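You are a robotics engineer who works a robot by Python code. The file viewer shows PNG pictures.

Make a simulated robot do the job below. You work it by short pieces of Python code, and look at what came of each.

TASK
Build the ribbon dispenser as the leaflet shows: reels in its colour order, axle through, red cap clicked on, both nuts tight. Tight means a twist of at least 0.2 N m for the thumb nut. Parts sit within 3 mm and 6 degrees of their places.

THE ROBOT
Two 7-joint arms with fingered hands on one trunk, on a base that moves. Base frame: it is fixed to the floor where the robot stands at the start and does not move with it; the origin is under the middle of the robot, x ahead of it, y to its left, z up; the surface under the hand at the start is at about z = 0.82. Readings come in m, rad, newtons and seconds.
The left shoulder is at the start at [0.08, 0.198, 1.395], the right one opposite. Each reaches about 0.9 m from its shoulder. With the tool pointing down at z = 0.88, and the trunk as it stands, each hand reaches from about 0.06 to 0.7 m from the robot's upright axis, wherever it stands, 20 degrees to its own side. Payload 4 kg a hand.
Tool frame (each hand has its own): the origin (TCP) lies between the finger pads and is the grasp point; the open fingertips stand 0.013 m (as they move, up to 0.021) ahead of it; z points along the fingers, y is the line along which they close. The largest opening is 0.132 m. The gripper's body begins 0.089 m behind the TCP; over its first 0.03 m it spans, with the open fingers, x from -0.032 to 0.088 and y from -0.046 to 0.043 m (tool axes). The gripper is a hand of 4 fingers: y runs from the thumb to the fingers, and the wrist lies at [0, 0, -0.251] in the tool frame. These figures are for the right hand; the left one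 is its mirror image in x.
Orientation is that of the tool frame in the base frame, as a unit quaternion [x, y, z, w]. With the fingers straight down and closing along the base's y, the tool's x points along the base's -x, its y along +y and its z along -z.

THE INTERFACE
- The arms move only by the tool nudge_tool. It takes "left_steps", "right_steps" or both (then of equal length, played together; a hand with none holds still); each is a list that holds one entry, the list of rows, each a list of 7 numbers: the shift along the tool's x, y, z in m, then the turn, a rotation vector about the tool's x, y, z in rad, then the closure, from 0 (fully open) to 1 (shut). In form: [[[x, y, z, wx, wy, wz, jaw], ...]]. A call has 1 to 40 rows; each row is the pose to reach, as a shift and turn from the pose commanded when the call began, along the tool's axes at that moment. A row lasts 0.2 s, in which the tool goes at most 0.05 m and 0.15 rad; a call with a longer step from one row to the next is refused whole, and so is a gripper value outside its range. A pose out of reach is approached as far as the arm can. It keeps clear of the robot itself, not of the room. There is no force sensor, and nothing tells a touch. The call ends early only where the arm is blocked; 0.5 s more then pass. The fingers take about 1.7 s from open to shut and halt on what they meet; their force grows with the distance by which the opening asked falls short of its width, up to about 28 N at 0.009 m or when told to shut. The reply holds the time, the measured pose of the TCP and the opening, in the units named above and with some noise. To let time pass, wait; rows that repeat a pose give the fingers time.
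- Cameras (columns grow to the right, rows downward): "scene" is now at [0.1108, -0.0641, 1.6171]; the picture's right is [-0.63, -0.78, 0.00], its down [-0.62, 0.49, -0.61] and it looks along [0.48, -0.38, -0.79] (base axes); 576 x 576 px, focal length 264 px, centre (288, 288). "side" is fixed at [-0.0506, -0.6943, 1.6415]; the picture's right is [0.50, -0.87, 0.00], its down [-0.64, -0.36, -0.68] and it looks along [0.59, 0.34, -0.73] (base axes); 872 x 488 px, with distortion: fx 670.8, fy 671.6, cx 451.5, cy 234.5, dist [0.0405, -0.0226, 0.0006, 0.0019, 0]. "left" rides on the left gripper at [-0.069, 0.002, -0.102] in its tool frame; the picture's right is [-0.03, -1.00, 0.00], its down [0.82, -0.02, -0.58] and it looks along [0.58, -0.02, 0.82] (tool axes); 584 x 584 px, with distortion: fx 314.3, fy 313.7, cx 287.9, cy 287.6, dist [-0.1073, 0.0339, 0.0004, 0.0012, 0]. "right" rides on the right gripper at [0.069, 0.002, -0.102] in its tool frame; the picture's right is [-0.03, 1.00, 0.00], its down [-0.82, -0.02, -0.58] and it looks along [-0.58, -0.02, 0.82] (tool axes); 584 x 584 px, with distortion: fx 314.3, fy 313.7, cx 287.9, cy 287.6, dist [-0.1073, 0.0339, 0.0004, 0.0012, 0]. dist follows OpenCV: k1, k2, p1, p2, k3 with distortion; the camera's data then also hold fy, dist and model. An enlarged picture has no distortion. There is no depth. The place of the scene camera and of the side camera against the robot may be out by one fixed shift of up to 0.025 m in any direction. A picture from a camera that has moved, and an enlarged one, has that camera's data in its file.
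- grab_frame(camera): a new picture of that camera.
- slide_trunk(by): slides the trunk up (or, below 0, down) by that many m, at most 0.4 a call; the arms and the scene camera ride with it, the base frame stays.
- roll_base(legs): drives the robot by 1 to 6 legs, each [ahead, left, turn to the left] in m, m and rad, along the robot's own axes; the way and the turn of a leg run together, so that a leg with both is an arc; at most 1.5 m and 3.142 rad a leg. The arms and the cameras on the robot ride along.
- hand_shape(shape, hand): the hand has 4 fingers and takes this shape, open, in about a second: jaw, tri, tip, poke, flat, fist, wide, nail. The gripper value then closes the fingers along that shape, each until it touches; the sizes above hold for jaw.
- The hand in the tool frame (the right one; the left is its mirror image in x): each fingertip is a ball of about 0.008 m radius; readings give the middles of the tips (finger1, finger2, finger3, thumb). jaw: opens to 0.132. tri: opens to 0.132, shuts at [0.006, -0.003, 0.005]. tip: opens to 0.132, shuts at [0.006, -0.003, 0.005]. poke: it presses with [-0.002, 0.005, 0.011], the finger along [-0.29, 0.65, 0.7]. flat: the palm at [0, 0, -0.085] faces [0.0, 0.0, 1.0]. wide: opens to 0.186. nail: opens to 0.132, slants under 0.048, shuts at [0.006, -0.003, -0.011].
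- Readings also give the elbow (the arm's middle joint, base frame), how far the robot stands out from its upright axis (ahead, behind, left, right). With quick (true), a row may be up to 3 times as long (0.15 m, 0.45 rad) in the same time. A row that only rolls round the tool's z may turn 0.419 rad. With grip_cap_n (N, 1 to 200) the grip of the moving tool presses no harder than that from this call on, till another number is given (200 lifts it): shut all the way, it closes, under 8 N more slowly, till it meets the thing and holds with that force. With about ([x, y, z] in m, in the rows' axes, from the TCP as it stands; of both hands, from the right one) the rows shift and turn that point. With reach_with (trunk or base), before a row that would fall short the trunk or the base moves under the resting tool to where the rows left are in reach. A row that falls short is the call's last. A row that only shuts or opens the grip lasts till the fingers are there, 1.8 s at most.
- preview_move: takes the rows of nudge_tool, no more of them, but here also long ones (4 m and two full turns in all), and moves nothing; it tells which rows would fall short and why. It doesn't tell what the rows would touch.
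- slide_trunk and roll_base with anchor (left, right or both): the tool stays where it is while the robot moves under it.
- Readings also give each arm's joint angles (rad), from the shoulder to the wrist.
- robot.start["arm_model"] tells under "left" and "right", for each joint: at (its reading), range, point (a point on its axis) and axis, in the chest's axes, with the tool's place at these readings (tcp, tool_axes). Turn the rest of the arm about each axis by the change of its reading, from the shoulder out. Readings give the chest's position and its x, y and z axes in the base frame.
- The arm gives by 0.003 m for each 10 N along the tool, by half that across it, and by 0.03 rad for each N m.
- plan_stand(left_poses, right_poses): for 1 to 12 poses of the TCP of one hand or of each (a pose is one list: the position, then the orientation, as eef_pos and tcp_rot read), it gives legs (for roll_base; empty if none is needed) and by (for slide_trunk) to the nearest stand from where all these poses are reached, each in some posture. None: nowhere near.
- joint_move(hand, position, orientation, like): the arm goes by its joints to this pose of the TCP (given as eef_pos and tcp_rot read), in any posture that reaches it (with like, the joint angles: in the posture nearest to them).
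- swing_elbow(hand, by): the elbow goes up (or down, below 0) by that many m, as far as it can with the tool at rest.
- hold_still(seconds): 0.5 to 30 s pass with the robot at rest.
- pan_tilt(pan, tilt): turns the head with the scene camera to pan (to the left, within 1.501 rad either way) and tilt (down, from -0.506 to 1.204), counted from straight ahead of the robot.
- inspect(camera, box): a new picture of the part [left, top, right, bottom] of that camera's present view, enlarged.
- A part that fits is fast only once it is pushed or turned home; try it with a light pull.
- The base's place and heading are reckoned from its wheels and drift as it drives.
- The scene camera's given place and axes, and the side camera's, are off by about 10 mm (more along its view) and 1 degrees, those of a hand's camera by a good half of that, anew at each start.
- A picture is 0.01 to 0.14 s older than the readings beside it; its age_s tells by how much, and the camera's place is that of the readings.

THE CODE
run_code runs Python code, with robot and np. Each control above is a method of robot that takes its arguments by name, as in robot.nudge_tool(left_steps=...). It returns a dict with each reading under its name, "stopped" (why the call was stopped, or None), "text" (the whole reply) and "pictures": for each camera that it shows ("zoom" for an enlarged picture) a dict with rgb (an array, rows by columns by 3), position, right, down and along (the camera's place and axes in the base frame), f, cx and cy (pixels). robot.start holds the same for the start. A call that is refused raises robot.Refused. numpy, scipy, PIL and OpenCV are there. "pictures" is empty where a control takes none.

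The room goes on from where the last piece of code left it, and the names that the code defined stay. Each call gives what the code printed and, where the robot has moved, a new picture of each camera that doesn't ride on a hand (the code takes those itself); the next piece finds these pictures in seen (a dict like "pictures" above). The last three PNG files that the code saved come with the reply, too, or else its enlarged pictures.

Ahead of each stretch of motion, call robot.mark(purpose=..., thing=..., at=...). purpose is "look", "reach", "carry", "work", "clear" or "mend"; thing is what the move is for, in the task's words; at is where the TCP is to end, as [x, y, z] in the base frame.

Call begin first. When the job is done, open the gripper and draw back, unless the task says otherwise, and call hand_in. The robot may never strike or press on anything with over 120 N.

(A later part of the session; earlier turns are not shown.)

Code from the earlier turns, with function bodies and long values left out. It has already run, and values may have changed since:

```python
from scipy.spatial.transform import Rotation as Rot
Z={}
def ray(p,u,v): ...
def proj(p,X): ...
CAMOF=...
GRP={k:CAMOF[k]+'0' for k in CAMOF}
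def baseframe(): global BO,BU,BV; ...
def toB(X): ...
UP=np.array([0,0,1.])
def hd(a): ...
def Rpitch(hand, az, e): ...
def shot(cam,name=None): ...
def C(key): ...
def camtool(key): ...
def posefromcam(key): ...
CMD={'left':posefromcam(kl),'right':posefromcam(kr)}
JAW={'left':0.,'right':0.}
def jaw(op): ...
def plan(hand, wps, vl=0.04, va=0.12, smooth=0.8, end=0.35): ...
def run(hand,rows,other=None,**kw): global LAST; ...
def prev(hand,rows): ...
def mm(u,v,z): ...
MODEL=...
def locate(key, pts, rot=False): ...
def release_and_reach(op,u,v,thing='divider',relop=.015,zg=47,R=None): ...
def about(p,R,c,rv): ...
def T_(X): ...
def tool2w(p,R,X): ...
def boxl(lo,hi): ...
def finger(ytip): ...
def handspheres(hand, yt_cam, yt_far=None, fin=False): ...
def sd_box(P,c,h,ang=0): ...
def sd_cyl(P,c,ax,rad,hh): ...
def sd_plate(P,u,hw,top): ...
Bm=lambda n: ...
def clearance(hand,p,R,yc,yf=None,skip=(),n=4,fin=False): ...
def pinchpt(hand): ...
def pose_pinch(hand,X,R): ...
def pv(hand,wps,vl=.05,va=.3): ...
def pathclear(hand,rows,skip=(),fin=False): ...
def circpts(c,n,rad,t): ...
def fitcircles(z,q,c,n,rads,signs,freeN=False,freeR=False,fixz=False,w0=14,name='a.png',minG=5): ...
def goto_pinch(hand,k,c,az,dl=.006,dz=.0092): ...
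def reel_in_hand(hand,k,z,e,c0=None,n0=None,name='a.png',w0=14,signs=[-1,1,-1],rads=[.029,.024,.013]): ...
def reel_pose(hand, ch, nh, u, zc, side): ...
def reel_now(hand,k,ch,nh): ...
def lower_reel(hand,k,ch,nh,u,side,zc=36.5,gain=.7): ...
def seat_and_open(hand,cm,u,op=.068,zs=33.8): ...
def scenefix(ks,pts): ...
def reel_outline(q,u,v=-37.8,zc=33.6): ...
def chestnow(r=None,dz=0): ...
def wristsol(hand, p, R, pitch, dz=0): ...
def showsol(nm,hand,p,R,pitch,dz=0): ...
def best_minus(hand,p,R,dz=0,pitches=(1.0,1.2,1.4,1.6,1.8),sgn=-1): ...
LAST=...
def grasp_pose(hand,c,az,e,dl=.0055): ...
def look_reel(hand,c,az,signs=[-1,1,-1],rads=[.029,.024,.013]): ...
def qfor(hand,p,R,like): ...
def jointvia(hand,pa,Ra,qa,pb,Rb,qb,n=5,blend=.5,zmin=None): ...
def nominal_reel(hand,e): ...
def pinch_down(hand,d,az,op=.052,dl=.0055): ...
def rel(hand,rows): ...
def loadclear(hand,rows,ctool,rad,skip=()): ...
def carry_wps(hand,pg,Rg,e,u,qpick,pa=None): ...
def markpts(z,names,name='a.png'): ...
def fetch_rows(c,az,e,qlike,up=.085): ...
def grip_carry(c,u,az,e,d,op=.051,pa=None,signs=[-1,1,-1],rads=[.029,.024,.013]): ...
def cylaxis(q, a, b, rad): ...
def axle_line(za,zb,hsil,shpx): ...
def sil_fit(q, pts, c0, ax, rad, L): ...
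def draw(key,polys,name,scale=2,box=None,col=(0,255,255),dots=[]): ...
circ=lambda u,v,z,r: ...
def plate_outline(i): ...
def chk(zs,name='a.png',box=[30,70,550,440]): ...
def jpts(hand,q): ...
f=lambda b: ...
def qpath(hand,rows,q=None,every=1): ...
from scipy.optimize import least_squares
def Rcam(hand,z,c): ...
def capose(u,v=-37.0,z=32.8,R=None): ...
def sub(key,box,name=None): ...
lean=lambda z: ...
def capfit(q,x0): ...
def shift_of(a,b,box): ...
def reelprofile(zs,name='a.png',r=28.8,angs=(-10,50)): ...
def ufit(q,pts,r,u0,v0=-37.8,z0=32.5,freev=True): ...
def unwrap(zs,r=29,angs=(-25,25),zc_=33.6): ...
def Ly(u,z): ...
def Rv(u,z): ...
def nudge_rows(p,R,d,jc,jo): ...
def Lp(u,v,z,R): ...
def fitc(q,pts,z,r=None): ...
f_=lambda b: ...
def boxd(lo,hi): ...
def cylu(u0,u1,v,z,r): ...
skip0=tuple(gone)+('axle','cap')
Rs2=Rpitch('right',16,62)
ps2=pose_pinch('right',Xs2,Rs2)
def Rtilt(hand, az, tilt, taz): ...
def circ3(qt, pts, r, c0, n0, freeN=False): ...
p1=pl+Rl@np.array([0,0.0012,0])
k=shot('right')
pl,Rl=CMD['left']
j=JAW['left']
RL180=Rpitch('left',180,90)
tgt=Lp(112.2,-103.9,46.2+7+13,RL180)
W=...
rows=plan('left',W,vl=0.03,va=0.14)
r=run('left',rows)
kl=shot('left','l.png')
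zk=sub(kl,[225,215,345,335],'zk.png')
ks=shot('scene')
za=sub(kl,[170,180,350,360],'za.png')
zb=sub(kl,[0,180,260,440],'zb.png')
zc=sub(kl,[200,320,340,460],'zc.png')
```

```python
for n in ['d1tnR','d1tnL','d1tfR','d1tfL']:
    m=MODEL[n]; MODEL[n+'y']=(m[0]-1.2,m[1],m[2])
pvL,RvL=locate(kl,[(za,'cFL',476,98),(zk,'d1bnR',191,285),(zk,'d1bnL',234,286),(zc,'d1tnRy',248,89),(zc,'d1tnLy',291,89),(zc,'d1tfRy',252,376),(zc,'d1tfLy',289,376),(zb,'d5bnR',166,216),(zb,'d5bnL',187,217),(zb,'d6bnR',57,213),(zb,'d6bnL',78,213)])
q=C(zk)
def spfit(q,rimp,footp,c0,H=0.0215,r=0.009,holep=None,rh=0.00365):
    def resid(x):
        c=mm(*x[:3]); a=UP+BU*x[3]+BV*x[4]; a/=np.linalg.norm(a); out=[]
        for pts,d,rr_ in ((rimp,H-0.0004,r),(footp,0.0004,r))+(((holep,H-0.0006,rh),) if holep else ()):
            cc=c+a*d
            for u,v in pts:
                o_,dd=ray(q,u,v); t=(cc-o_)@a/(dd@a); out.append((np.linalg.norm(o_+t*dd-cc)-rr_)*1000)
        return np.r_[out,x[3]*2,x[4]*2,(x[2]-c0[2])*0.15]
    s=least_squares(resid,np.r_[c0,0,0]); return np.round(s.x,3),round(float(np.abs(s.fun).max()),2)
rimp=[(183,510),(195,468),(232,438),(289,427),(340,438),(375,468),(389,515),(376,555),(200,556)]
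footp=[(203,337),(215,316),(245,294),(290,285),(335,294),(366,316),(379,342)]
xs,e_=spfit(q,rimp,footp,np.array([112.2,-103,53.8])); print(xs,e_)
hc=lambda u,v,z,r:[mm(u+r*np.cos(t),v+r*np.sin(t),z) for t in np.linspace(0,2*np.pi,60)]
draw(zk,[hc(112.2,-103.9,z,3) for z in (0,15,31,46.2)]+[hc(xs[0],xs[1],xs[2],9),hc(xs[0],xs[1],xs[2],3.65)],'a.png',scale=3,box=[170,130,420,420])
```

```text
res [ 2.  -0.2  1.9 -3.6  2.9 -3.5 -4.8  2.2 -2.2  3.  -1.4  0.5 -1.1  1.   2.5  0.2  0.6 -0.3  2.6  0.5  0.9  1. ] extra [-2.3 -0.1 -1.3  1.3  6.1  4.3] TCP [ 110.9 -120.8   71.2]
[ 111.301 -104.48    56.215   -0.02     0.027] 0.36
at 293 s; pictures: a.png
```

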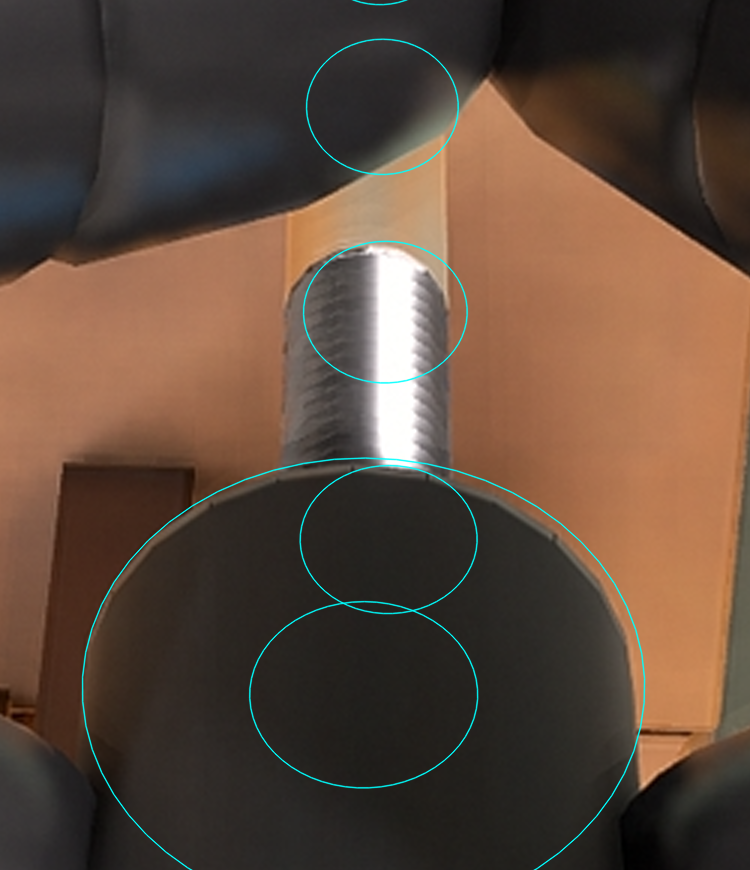

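```python
zk_b=sub(kl,[205,235,365,395],'zk.png')
zl_=[x for x in Z if x.startswith('z') and CAMOF.get(x)=='left' and abs(Z[x]['f']-1125.6)<0.5 and abs(Z[x]['cy']-190.9)<0.5]
print(zl_[-3:])
for b in zl_[-2:]: print('rim',shift_of(zl_[-3],b,(235,255,325,335)))
qt=camtool(zk_b)
# thread ring height from the well-registered overview picture
zao=[x for x in Z if x.startswith('z') and CAMOF.get(x)=='left' and abs(Z[x]['f']-314.3*584/280)<25]
print(zao,[GRP[x] for x in zao])
```

```text
['z438', 'z441', 'z451']
rim (np.float32(8.4), np.float32(9.9), 0.98)
rim (np.float32(9.5), np.float32(8.6), 0.95)
['z347', 'z425', 'z428', 'z449'] ['left343', 'left422', 'left426', 'left444']
at 293 s; pictures: zk.png
```

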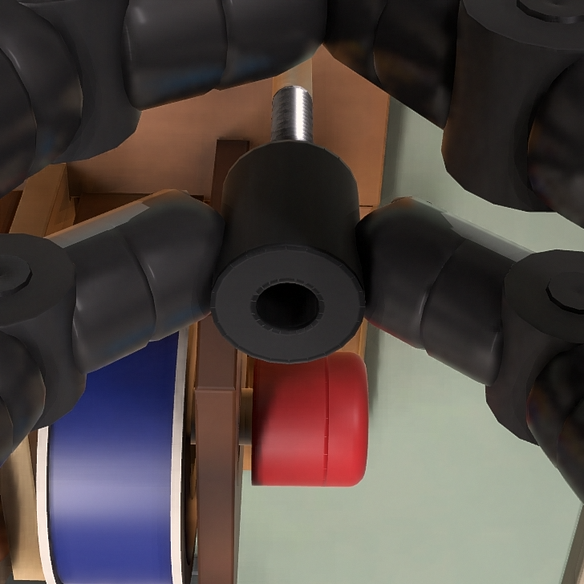

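```python
print(toB(pvL+RvL@np.array([0.0184,0.00005,0.017]))*1000,[(RvL[:,2]@d) for d in (BU,BV)])
draw('z428',[hc(112.2,-103.9,z,3) for z in (31,46.2)],'a.png',scale=8,box=[80,175,150,270])
```

```text
[ 111.2048 -102.4894   54.1257] [np.float64(0.014537282884773826), np.float64(-0.005882339674714345)]
at 293 s; pictures: a.png
```

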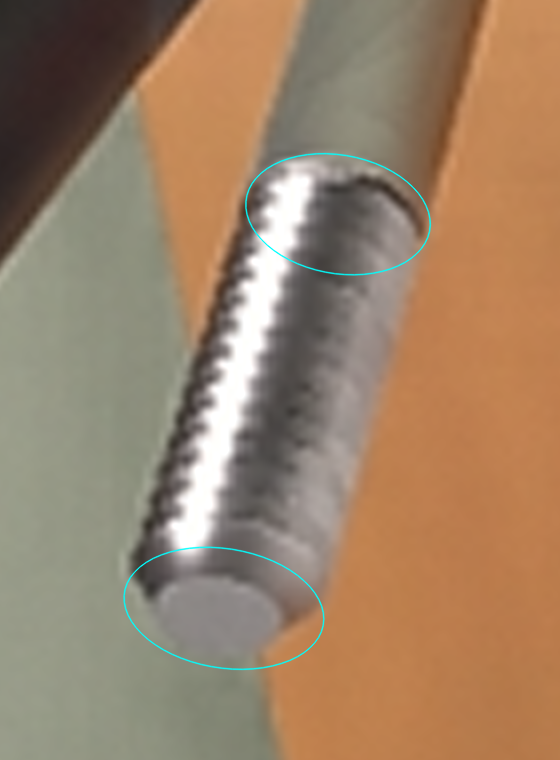

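```python
pl,Rl=CMD['left']; j=JAW['left']; d0=BU*0.0003-BV*0.0012
rows=[(pl+d0*a-UP*h/1000,Rl,j) for a,h in ((0.7,1.5),(1,4),(1,7),(1,10),(1,13),(1,15))]
r=run('left',rows)
kl=shot('left'); zk_c=sub(kl,[205,235,365,395],'zk.png')
print('rim',shift_of(zk_b,zk_c,(235,255,325,335)),'foot',shift_of(zk_b,zk_c,(235,135,345,200)))
```

```text
t=294.3 left stop=None B=[ 112.  -122.9   54.6] err(uvz)=[ 0.3  0.7 -0.6] rot=[4. 7. 3.] gap=0.0162 q=[0.059, -0.436, 0.665, 1.665, 2.206, 2.426, 0.187]
rim (np.float32(0.0), np.float32(-0.4), 0.99) foot (np.float32(0.4), np.float32(-0.4), 0.72)
at 294 s; pictures: scene, side, zk.png
```

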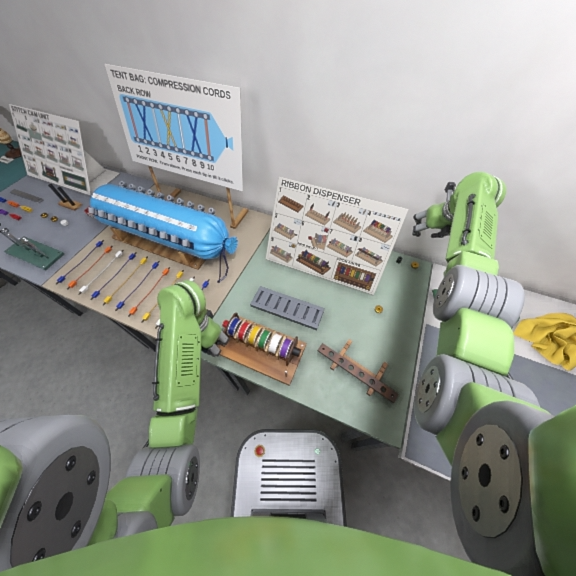

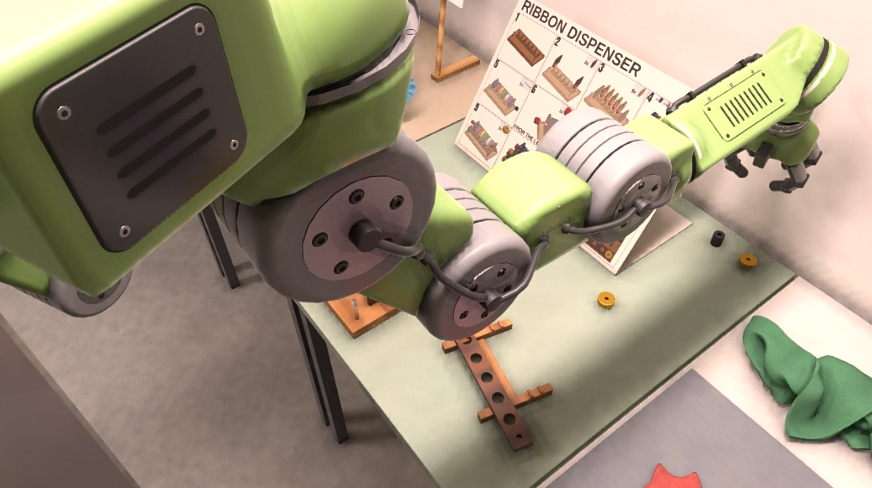

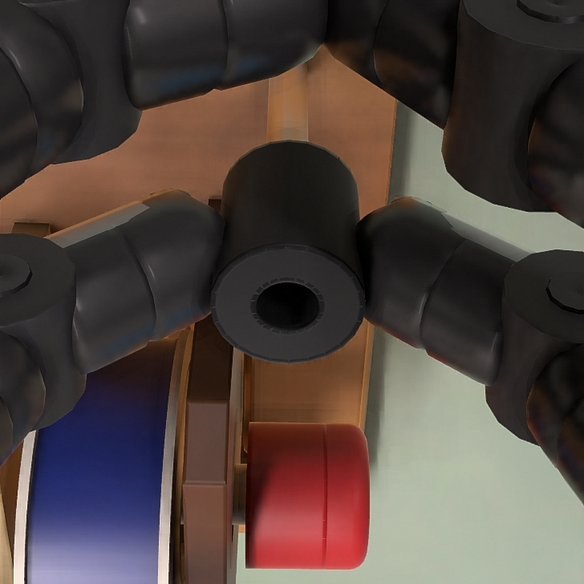

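```python
pl,Rl=CMD['left']; j=JAW['left']
rows=[(pl-UP*h/1000,Rl,j) for h in (5,13,21,28,33.5,36.5,38)]
rows.append((rows[-1][0],Rl,jaw(0.034)))
print(clearance('left',rows[-1][0],Rl,25,25,skip=skip0+('sp1','stud1')))
r=run('left',rows)
print(r['left_fingertips'])
kl=shot('left'); zk_c=sub(kl,[205,235,365,395],'zk.png')
```

```text
[(3.7, 'base', 'fingerFar'), (19.7, 'table', 'fingerCam'), (21.9, 'plate1', 'fingerFar'), (23.4, 'plate2', 'fingerFar')]
t=296.5 left stop=None B=[ 111.2 -123.9   17.3] err(uvz)=[-0.5 -0.3  0.1] rot=[4. 7. 3.] gap=0.0321 q=[0.058, -0.393, 0.543, 1.649, 2.323, 2.255, 0.304]
[[-0.0178, 0.0243, 0.0053], [0.0175, 0.0251, 0.0054], [0.0181, -0.0248, 0.0058], [-0.0179, -0.0242, 0.007]]
at 297 s; pictures: scene, side, zk.png
```

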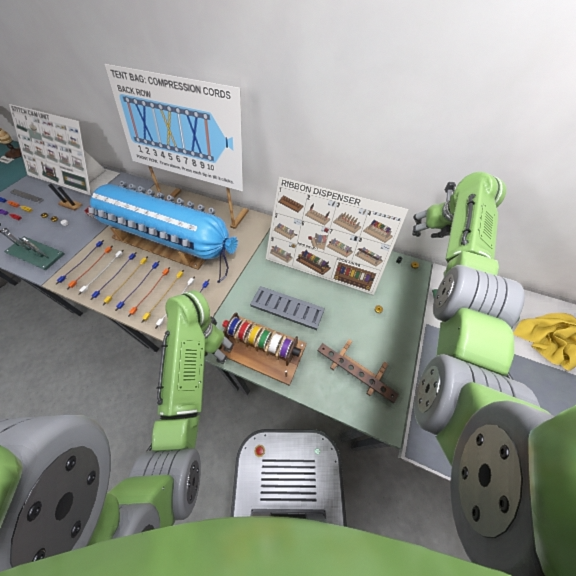

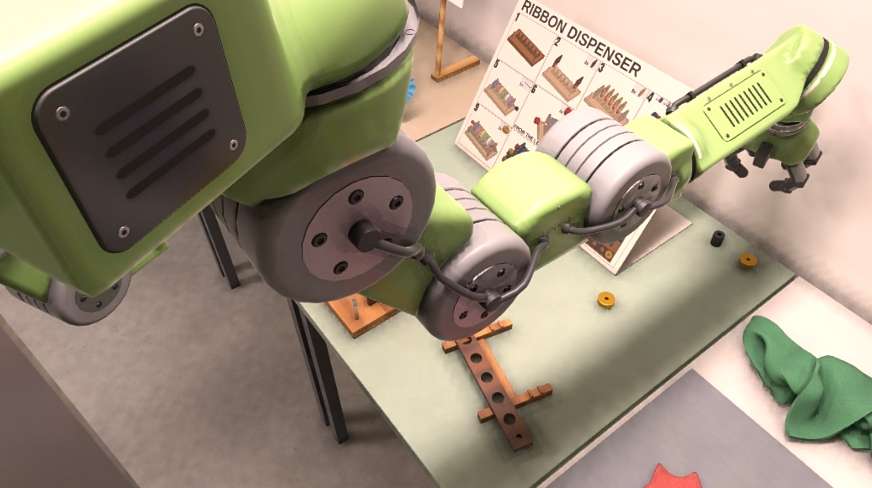

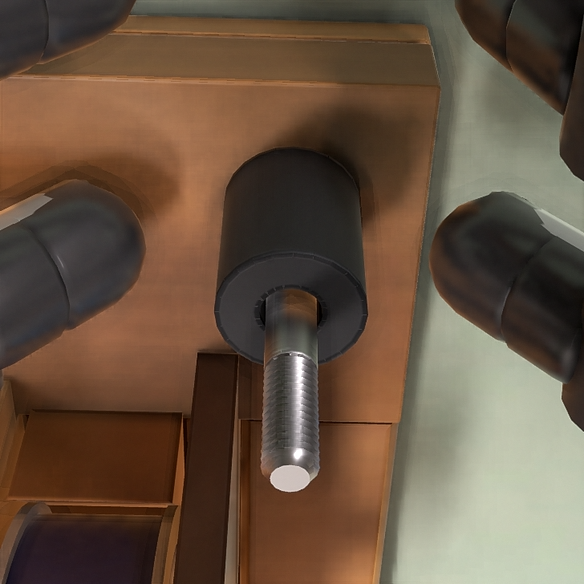

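```python
pl,Rl=CMD['left']; j=JAW['left']
park=mm(290,-90,180); Rpark=Rtilt('left',160,28,55)
W=[(pl+UP*0.05,Rl,j,0.7),(mm(160,-118,115),Rtilt('left',174,10,55),jaw(0.04)),(park,Rpark,jaw(0.045))]
rows=plan('left',W,vl=0.04,va=0.13)
print(len(rows),pathclear('left',rows,skip0+('sp1',))); qpath('left',rows,every=3)
robot.mark(purpose='clear',thing='spacer',at=park.tolist())
r=run('left',rows)
print(toB(np.array(r['left_elbow']))*1000,toB(np.array(r['right_elbow']))*1000)
k=shot('right'); zb=sub(k,[0,60,300,360],'zb.png'); zb2=sub(k,[330,180,584,434],'zb2.png')
```

```text
9 [(13.1, 0, 'stud1', 'fingerFar'), (13.1, 1, 'stud1', 'fingerFar')]
[ 112. -124.   31.] [ 0.05 -0.4   0.58  1.65  2.29  2.31  0.27] 0.0
[ 153. -119.  107.] [ 0.11 -0.48  0.77  1.74  2.14  2.44  0.01] 0.0
[247. -99. 159.] [ 0.26 -0.39  0.78  1.76  2.23  2.22 -0.2 ] 0.0
[290. -90. 180.] [ 0.33 -0.32  0.76  1.75  2.31  2.11 -0.27] 0.0
t=298.9 left stop=None B=[289.7 -87.6 179.8] err(uvz)=[-0.3  2.4 -0.2] rot=[-0. -1. -0.] gap=0.0426 q=[0.337, -0.319, 0.759, 1.749, 2.311, 2.112, -0.278]
[  12.7677 -355.3197  259.0161] [-392.0586   25.8684  406.3161]
at 299 s; pictures: scene, side, zb.png, zb2.png
```

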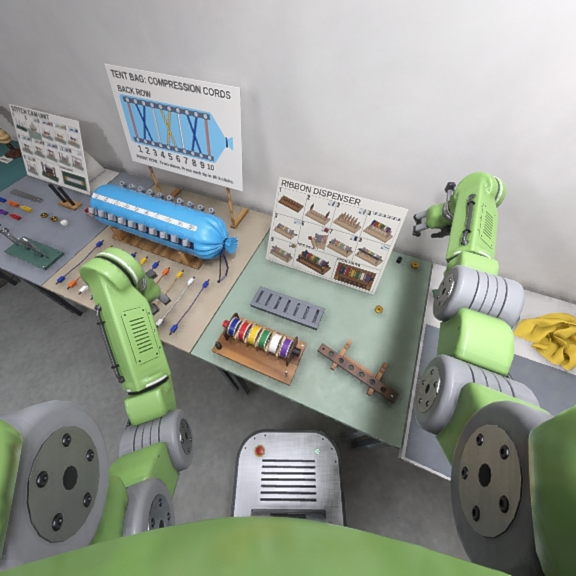

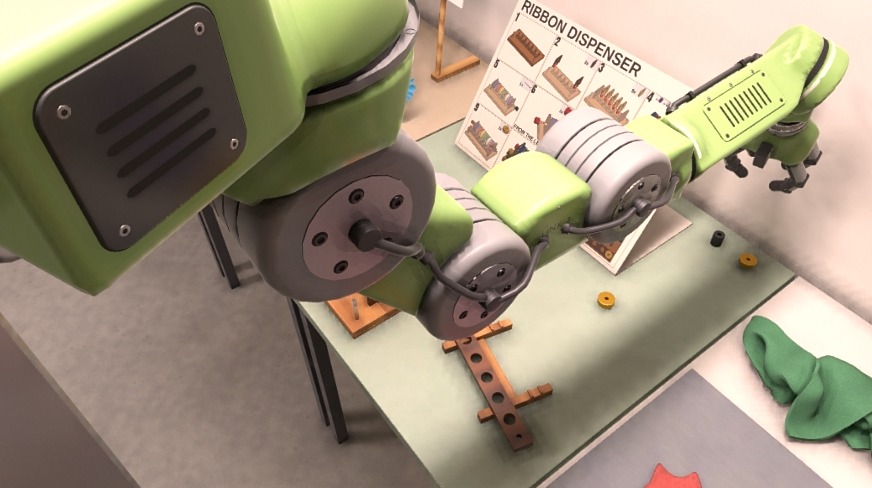

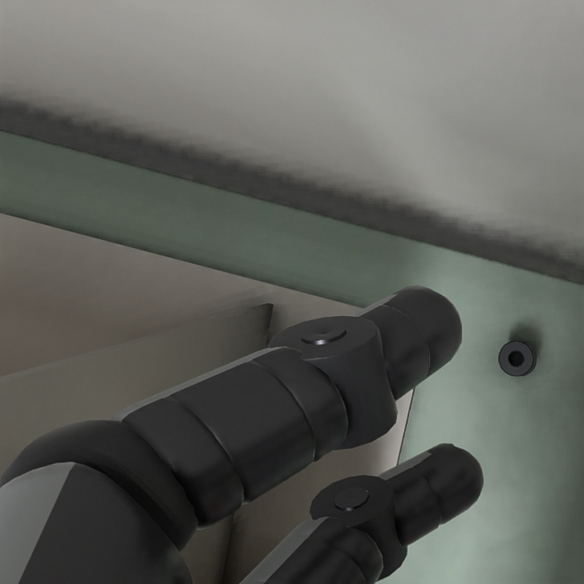

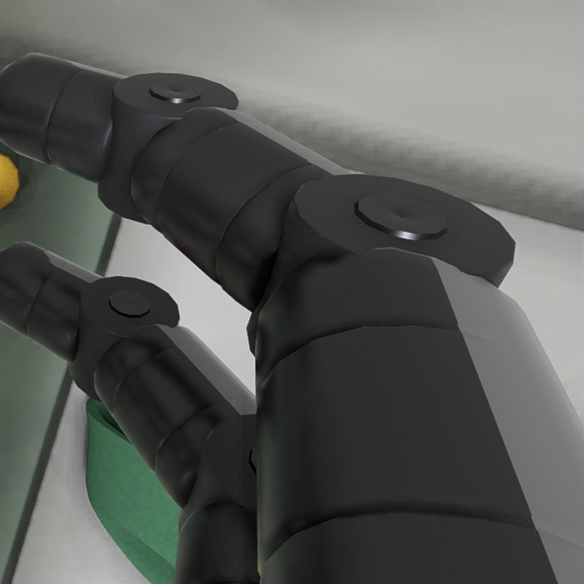

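```python
def trunk(by):
    global LAST
    z0=LAST['chest position'][2]
    r=robot.slide_trunk(by=by); LAST=r
    print('t',r['time'],'stopped',r['stopped'],'chest dz',round(r['chest position'][2]-z0,4))
    for h in ('left','right'):
        CMD[h]=(CMD[h][0]+UP*by,CMD[h][1])
        print(h,np.round(toB(np.array(r[h+'_eef_pos']))*1000,1),'cmd',np.round(toB(CMD[h][0])*1000,1),r[h+'_joint angles'])
    return r
robot.mark(purpose='reach',thing='spacer',at=ps2.tolist())
r=trunk(-0.12)
k=shot('right','r.png')
c_=proj(C(k),mm(-333,458.3,-5)); print(c_)
zb=sub(k,[int(c_[0])-45,int(c_[1])-45,int(c_[0])+45,int(c_[1])+45],'zb.png')
```

```text
t 300.8 stopped None chest dz -0.1156
left [289.3 -87.3  61.1] cmd [290. -90.  60.] [0.335, -0.291, 0.698, 1.78, 2.311, 2.11, -0.274]
right [-359.8  448.    55.4] cmd [-358.2  448.7   54. ] [0.41, 0.627, 0.609, 0.445, 0.562, -1.436, 1.676]
[242.0433 234.2335]
at 301 s; pictures: scene, side, r.png, zb.png
```

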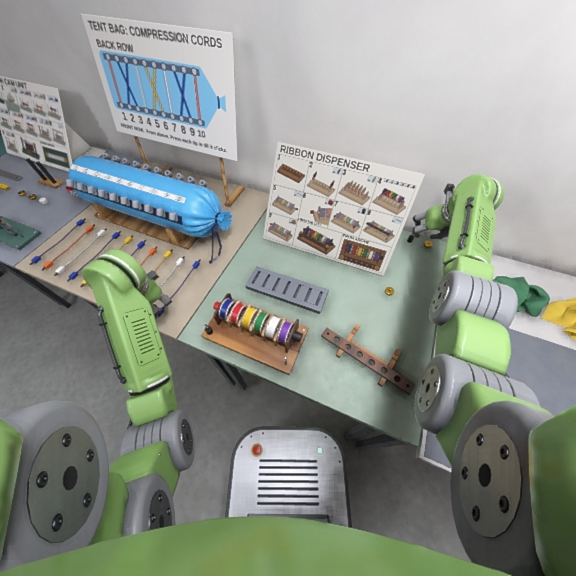

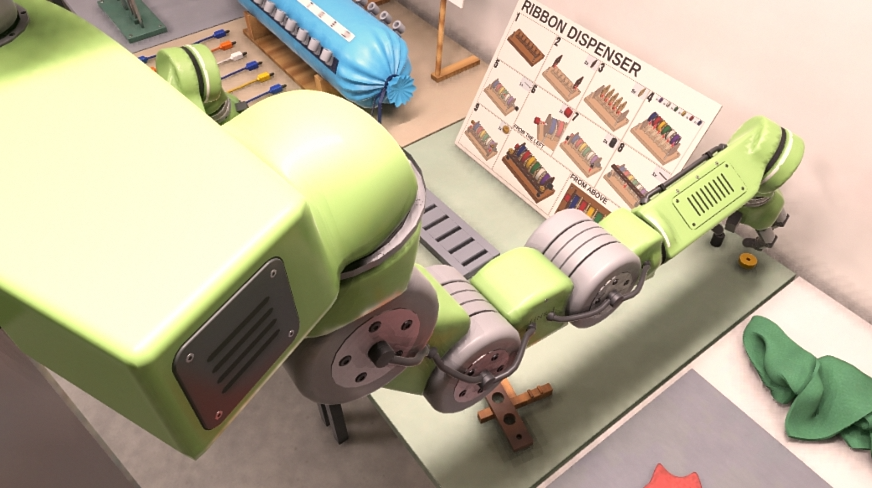

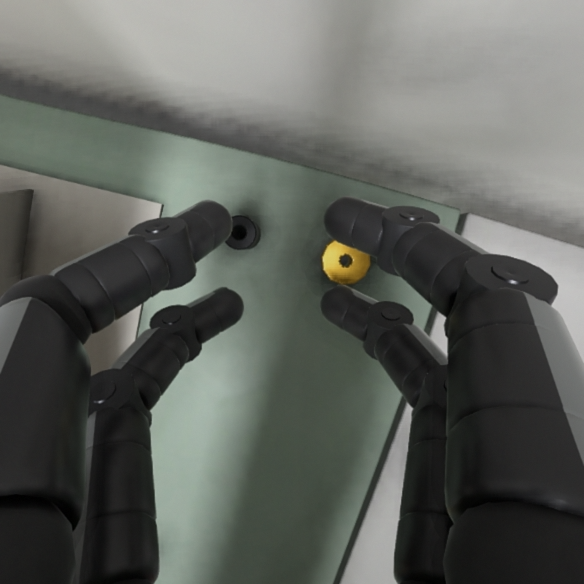

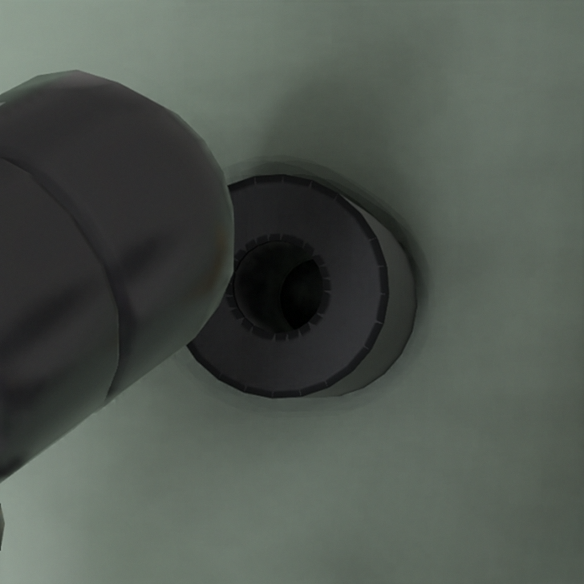

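```python
q=C(zb)
rim=[(254,177),(285,175),(313,181),(385,266),(389,293),(385,322),(353,370),(303,396),(275,398),(247,393),(203,365)]
for z in (3,4.8,6.5): print(z,fitc(q,rim,z))
zn=sub(k,[305,220,385,300],'zn.png')
pc_,Rc_=posefromcam(k); print(toB(pc_)*1000-toB(CMD['right'][0])*1000, np.round(Rot.from_matrix(Rc_@CMD['right'][1].T).as_rotvec()*1000,1))
```

```text
3 (array([-332.79,  458.76,    8.92]), 0.12)
4.8 (array([-333.12,  458.75,    8.83]), 0.12)
6.5 (array([-333.43,  458.74,    8.73]), 0.12)
[-1.4429 -1.0752 -0.3052] [ 5.4 -1.9 -1.8]
at 301 s; pictures: zn.png
```

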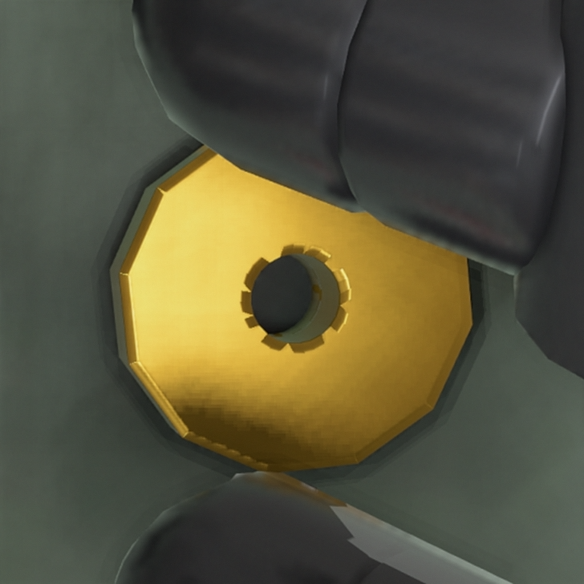

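```python
nv=[(120,273),(130,362),(185,437),(270,471),(355,463),(431,411),(472,324),(160,189)]
print(fitc(C(zn),nv,-5.3),fitc(C(zn),[(251,297),(265,266),(296,253),(327,266),(340,297),(327,330),(296,343),(264,330)],-5.5))
off=pc_-CMD['right'][0]; off[2]=0.001
ps2=pose_pinch('right',mm(-332.9,458.75,-3.5),Rs2)-off
rows=plan('right',[(ps2+UP*0.026-hd(16)*0.006,Rs2,jaw(0.031)),(ps2,Rs2,jaw(0.030),0.6)],vl=0.018,smooth=0.6)
print(len(rows),pathclear('right',[(p+off,R,j) for p,R,j in rows],skip0+('sp2',)))
print([np.round(toB(p+R@pinchpt('right'))*1000).tolist() for p,R,j in rows])
r=run('right',rows)
k=shot('right'); zb=sub(k,[205,235,365,395],'zb.png')
```

```text
(array([-391.26,  458.73,   13.33]), 0.11) (array([-391.21,  458.71,    3.36]), 0.04)
6 [(4.0, 5, 'table', 'fingerFar'), (8.9, 4, 'table', 'fingerFar')]
[[-354.0, 440.0, 36.0], [-343.0, 448.0, 28.0], [-334.0, 454.0, 19.0], [-332.0, 457.0, 10.0], [-332.0, 459.0, 0.0], [-331.0, 460.0, -4.0]]
t=303.2 right stop=None B=[-330.6  472.1    9.6] err(uvz)=[-2.8 -0.8  1.3] rot=[ 3.  6. -2.] gap=0.0323 q=[0.358, 0.913, 0.244, 0.311, 0.457, -1.164, 1.604]
at 303 s; pictures: scene, side, zb.png
```

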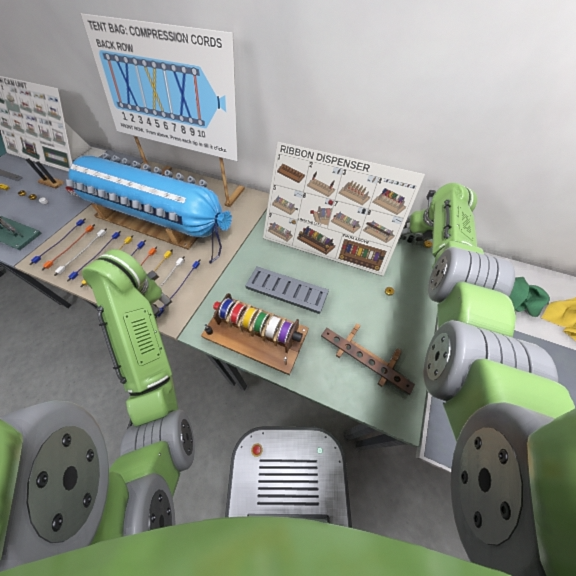

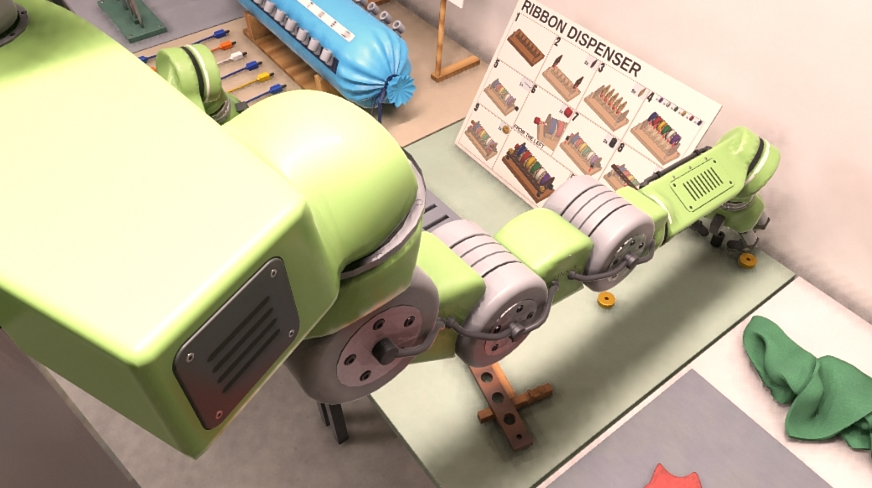

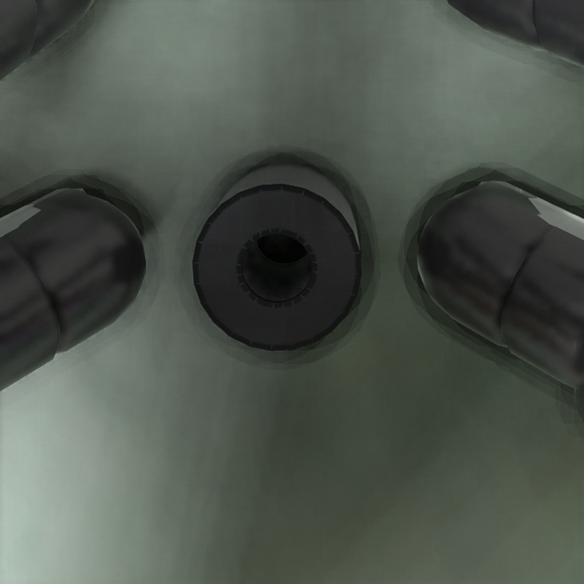

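```python
qt=camtool(zb); print(qt['f'],qt['cx'],qt['cy'])
Rr=CMD['right'][1]; nup=Rr.T@UP
rim=[(192,266),(197,239),(210,214),(231,195),(258,185),(284,184),(309,190),(345,220),(361,265),(356,295),(341,323),(318,342),(291,350),(262,350),(236,341),(203,308)]
c_,n_,e_=circ3(qt,rim,0.00905,[-0.014,0,-0.002],nup); print(c_,e_)
axis_at=lambda c,n,t:c+n*t
t=(np.array([-18,0,5.])-c_)@nup; print('pinch below top',t,'offset of axis from pinch pt',c_+nup*t-np.array([-18,0,5.]))
print(r['right_fingertips'])
```

```text
1125.6 303.0 190.9
[-14.5174  -0.2331  -1.685 ] 0.12716365014073597
pinch below top -7.537461593074926 offset of axis from pinch pt [-0.0561 -0.2331 -0.0298]
[[0.0179, 0.0226, 0.0045], [-0.018, 0.0232, 0.0049], [-0.0177, -0.0226, 0.0046], [0.0179, -0.0245, 0.0053]]
at 303 s; pictures: none, as the robot has not moved
```

```python
pr,Rr=CMD['right']; p1=pr+Rr@np.array([0,-0.0003,0])
rows=[(p1,Rr,jaw(0.022)),(p1+UP*0.00004,Rr,jaw(0.016)),(p1+UP*0.00008,Rr,jaw(0.0125)),(p1+UP*0.00012,Rr,jaw(0.0125))]
r=run('right',rows); print(r['right_fingertips'])
k=shot('right'); zb1=sub(k,[205,235,365,395],'zb.png')
print(shift_of(zb,zb1,(225,215,330,320)))
print(pathclear('right',[(p1+off+UP*d,Rr,jaw(0.018)) for d in np.linspace(0.02,0.12,11)],skip0+('sp2',)))
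```

```text
t=305.1 right stop=None B=[-330.5  472.2    9.2] err(uvz)=[-3.1 -0.6  0.7] rot=[ 3.  6. -2.] gap=0.0141 q=[0.358, 0.915, 0.243, 0.309, 0.457, -1.164, 1.604]
[[0.018, 0.005, 0.0017], [-0.0184, 0.0144, 0.0044], [-0.0183, -0.0143, 0.0044], [0.0182, -0.0088, 0.0011]]
(np.float32(2.2), np.float32(-2.1), 0.96)
[(14.9, 10, 'leaflet', 'palm'), (17.3, 9, 'leaflet', 'palm')]
at 305 s; pictures: scene, side, zb.png
```

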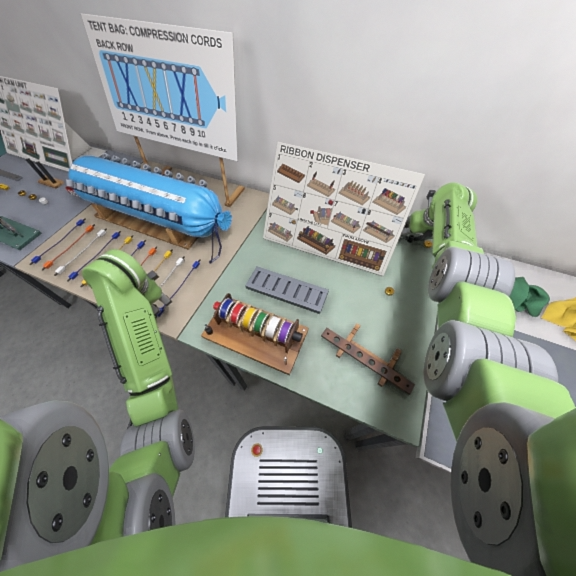

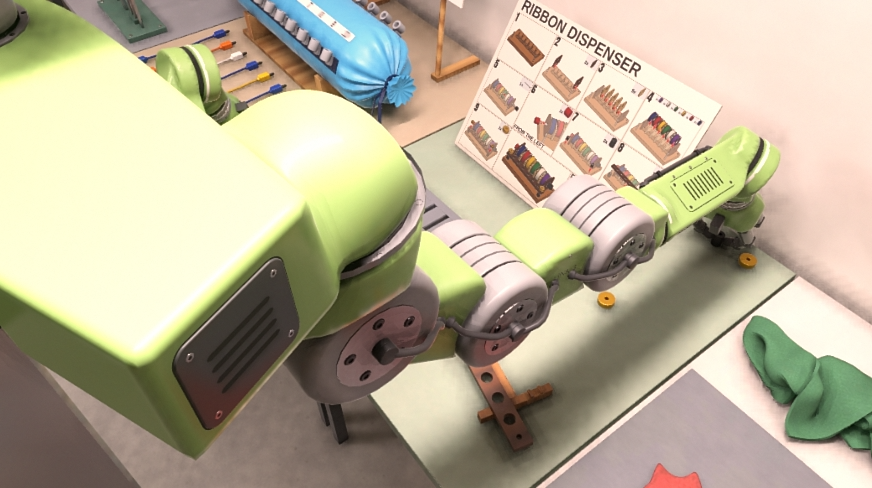

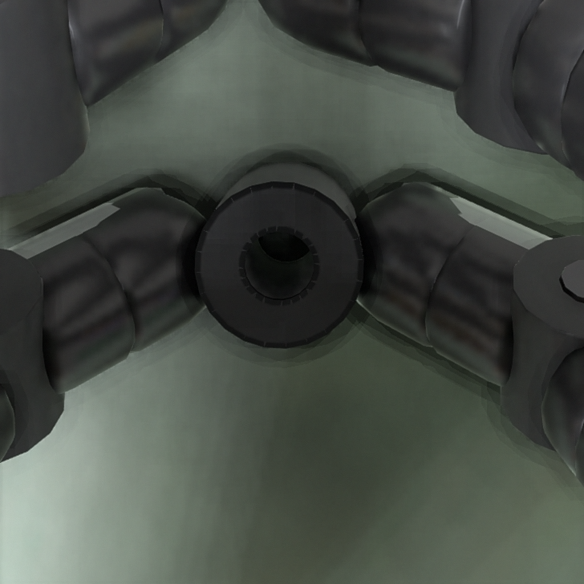

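```python
pr,Rr=CMD['right']; j=JAW['right']
Rst=Rpitch('right',202,62)
robot.mark(purpose='carry',thing='spacer',at=pose_pinch('right',mm(-112.2,-103.9,13.5),Rst).tolist())
rows=plan('right',[(pr+UP*0.022-BV*0.008,Rr,j,0.5),(pr+UP*0.03-BV*0.06-BU*0.03,Rpitch('right',24,62),j)],vl=0.03)
print(len(rows),pathclear('right',rows,skip0+('sp2',)))
r=run('right',rows)
k=shot('right'); zb2=sub(k,[205,235,365,395],'zb.png'); print(shift_of(zb1,zb2,(225,215,330,320)))
print(pathclear('right',[(CMD['right'][0]+UP*d,CMD['right'][1],jaw(0.018)) for d in np.linspace(0.0,0.12,11)],skip0+('sp2',)))
```

```text
5 [(10.2, 0, 'table', 'fingerFar'), (21.6, 1, 'table', 'fingerFar')]
t=306.8 right stop=None B=[-358.2  412.5   38.6] err(uvz)=[-0.7 -0.2  0.1] rot=[1. 3. 3.] gap=0.0132 q=[0.436, 0.424, 0.764, 0.524, 0.663, -1.513, 1.538]
(-18, 18, 0.23)
[(27.3, 8, 'leaflet', 'fingerCam'), (27.3, 9, 'leaflet', 'fingerCam')]
at 307 s; pictures: scene, side, zb.png
```

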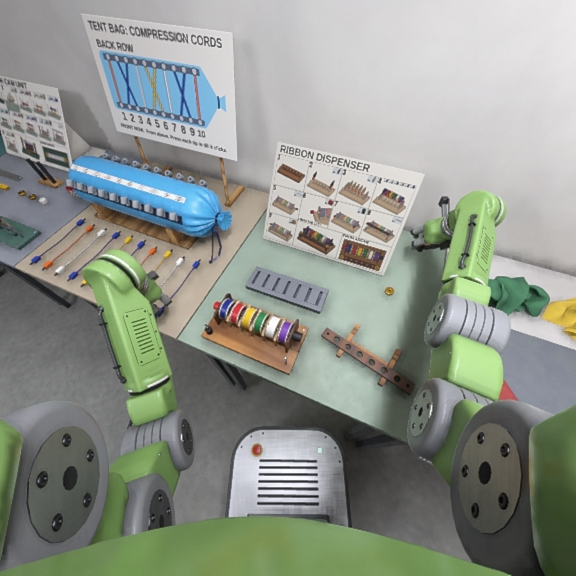

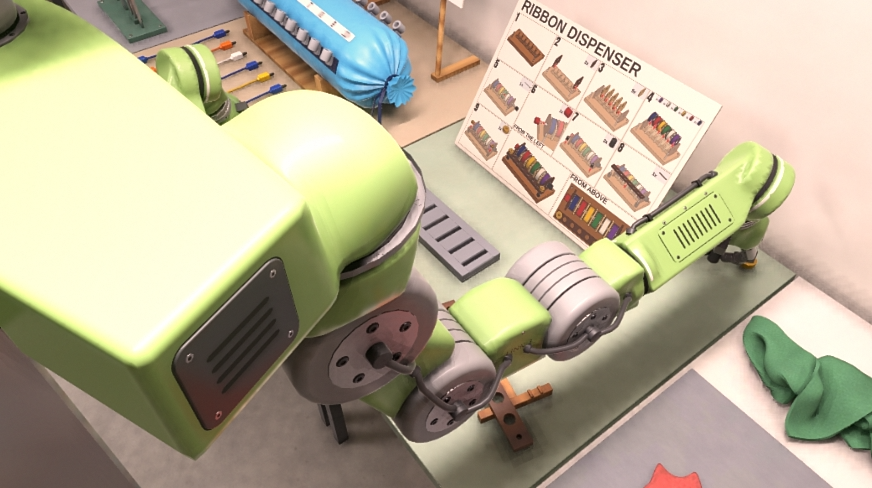

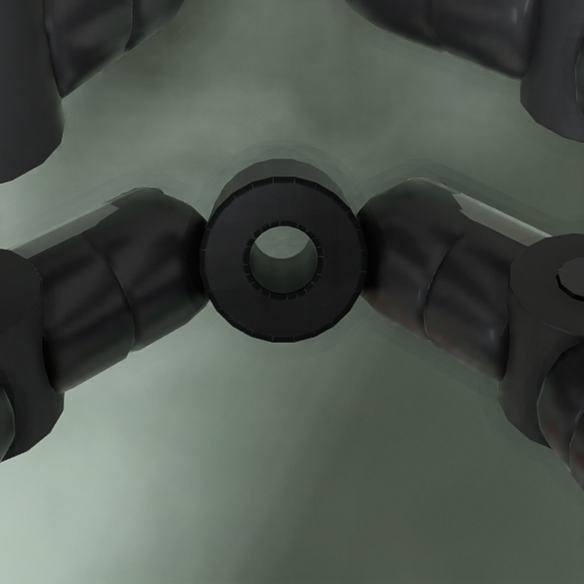

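```python
print(r['right_fingertips'])
r=trunk(0.12)
offR=np.array([-1.2,-0.3,1.8])
def Rp_(u,v,z,R): return pose_pinch('right',mm(*(np.array([u,v,z])-offR)),R)
j=JAW['right']; P_=lambda az:Rpitch('right',az,62)
tgt=Rp_(-112.2,-103.9,46.2+8+14,Rst)
W=[(Rp_(-340,260,130,P_(62)),P_(62),j),(Rp_(-270,90,105,P_(112)),P_(112),j),(Rp_(-185,-50,90,P_(160)),P_(160),j),(Rp_(-128,-100,78,P_(192)),P_(192),j),(tgt,Rst,j)]
rows=plan('right',W,vl=0.044,va=0.144)
print(len(rows),pathclear('right',rows,skip0+('sp2',))); qpath('right',rows,every=3)
prev('right',rows)
```

```text
[[0.0182, 0.0137, 0.0055], [-0.0186, 0.0147, 0.0059], [-0.0177, -0.0153, 0.0049], [0.0184, -0.0138, 0.0048]]
t 309.1 stopped None chest dz 0.1177
left [288.8 -87.2 179.4] cmd [290. -90. 180.] [0.335, -0.295, 0.707, 1.775, 2.311, 2.112, -0.276]
right [-359.4  410.2  157.1] cmd [-357.4  412.8  158.5] [0.436, 0.422, 0.766, 0.532, 0.667, -1.524, 1.543]
23 [(14.3, 22, 'stud-1', 'fingerFar'), (16.2, 21, 'stud-1', 'fingerFar')]
[-354.  396.  156.] [ 0.44  0.37  0.8   0.56  0.71 -1.56  1.48] 0.0
[-334.  303.  145.] [ 0.48  0.04  1.02  0.73  0.99 -1.84  1.18] 0.0
[-306.  212.  134.] [ 0.48 -0.2   1.15  0.84  1.21 -2.1   0.96] 0.0
[-271.  124.  121.] [ 0.4  -0.4   1.25  0.92  1.37 -2.34  0.79] 0.0
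[-234.   43.  112.] [ 0.24 -0.56  1.33  0.98  1.47 -2.52  0.66] 0.0
[-195.  -32.  104.] [-0.   -0.66  1.37  1.01  1.52 -2.64  0.57] 0.0
[-156.  -86.   96.] [-0.28 -0.61  1.35  0.94  1.55 -2.73  0.48] 0.0
[-121. -115.   83.] [-0.5  -0.42  1.26  0.81  1.56 -2.83  0.35] 0.0
[-116. -116.   79.] [-0.53 -0.38  1.23  0.8   1.55 -2.84  0.33] 0.0
23 rows: every row is in reach
right fingertips at the last pose, as now bent (base frame): [[0.353, -0.279, 0.924], [0.385, -0.278, 0.907], [0.384, -0.308, 0.906], [0.353, -0.307, 0.923]]
at 309 s; pictures: scene, side
```

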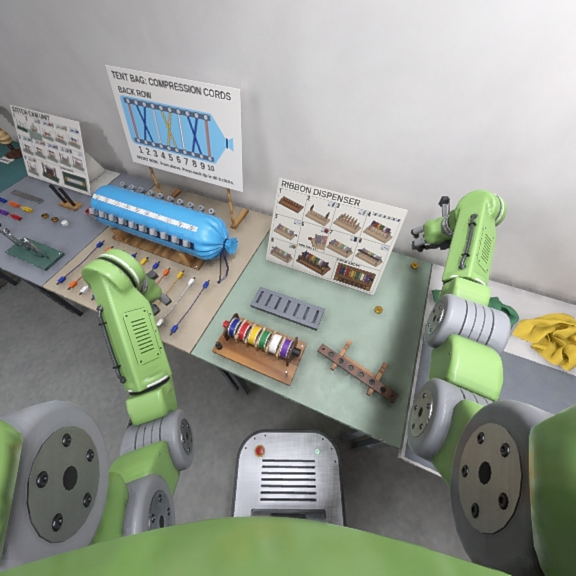

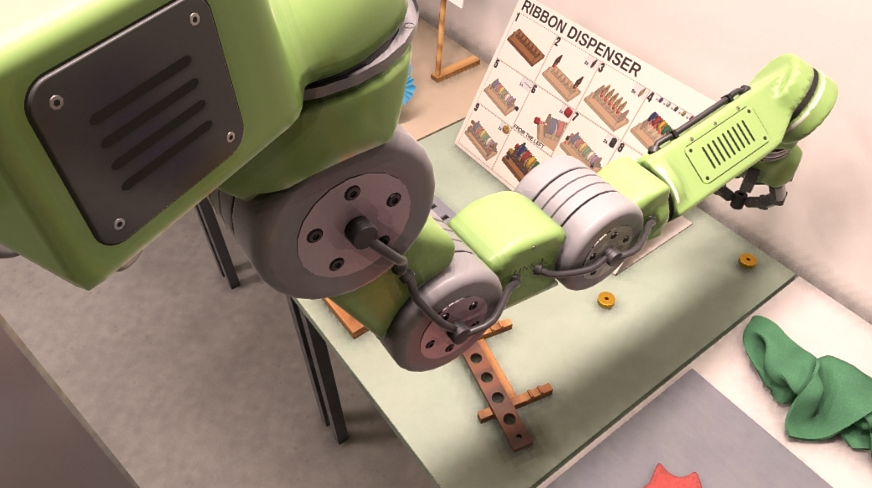

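```python
Rst=P_(191); tgt=Rp_(-112.2,-103.9,46.2+6.5+14,Rst)
W=[(Rp_(-340,260,125,P_(60)),P_(60),j),(Rp_(-270,90,95,P_(108)),P_(108),j),(Rp_(-190,-55,80,P_(152)),P_(152),j),(Rp_(-130,-102,73,P_(182)),P_(182),j),(tgt,Rst,j)]
rows=plan('right',W,vl=0.044,va=0.144)
print(len(rows),pathclear('right',rows,skip0+('sp2',))); qpath('right',rows,every=30)
print(clearance('right',pose_pinch('right',mm(-112.2,-103.9,14),Rst),Rst,25,25,skip=skip0+('sp2','stud-1','base','table')))
r=run('right',rows)
k=shot('right','r.png'); zb3=sub(k,[205,235,365,395],'zb.png')
```

```text
22 [(12.9, 21, 'stud-1', 'fingerFar'), (13.4, 20, 'stud-1', 'fingerFar')]
[-354.  395.  156.] [ 0.44  0.36  0.8   0.57  0.71 -1.56  1.48] 0.0
[-114. -117.   78.] [-0.49 -0.43  1.23  0.86  1.5  -2.72  0.37] 0.0
[(12.8, 'plate6', 'fingerFar'), (16.8, 'reel5', 'fingerFar'), (18.9, 'reel6', 'fingerFar'), (24.1, 'plate7', 'fingerFar')]
t=314.1 right stop=None B=[-112.6 -118.7   78.9] err(uvz)=[ 0.9 -1.8  1.2] rot=[4. 3. 1.] gap=0.0127 q=[-0.49, -0.469, 1.319, 0.764, 1.414, -2.613, 0.279]
at 314 s; pictures: scene, side, r.png, zb.png
```

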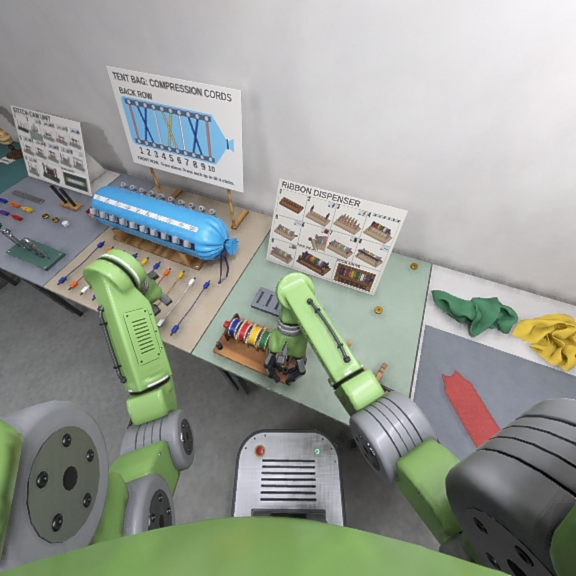

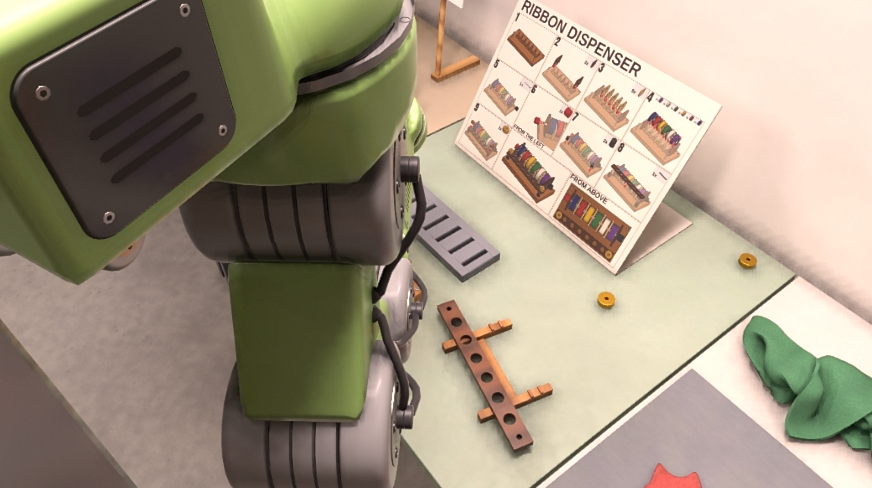

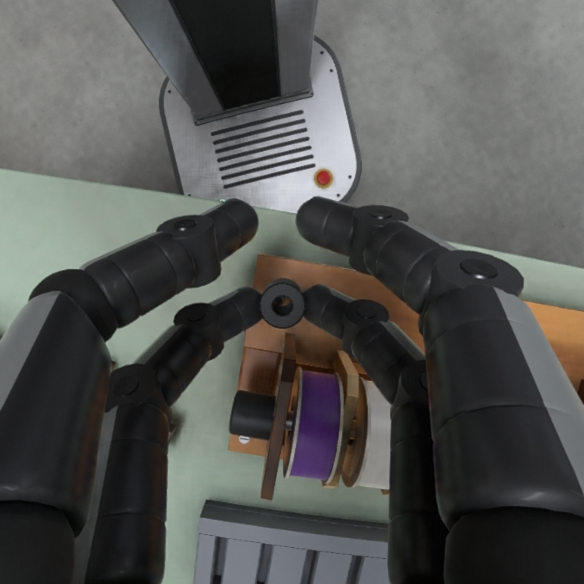

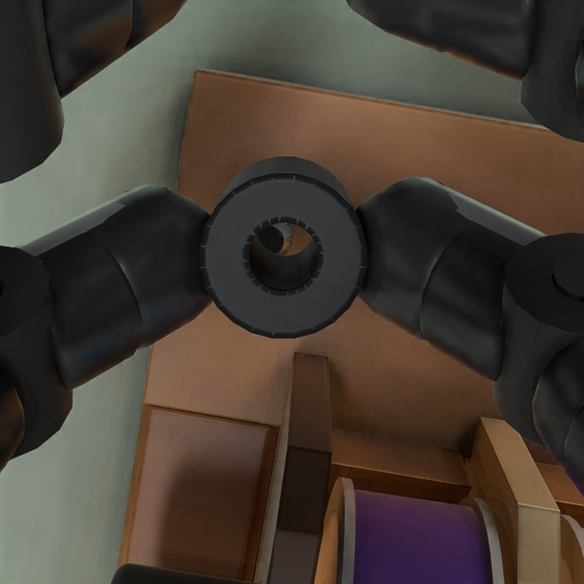

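```python
zh=sub(k,[256,276,310,330],'zh.png'); zc=sub(k,[210,330,400,520],'zc.png')
```

```text
at 314 s; pictures: zh.png, zc.png
```

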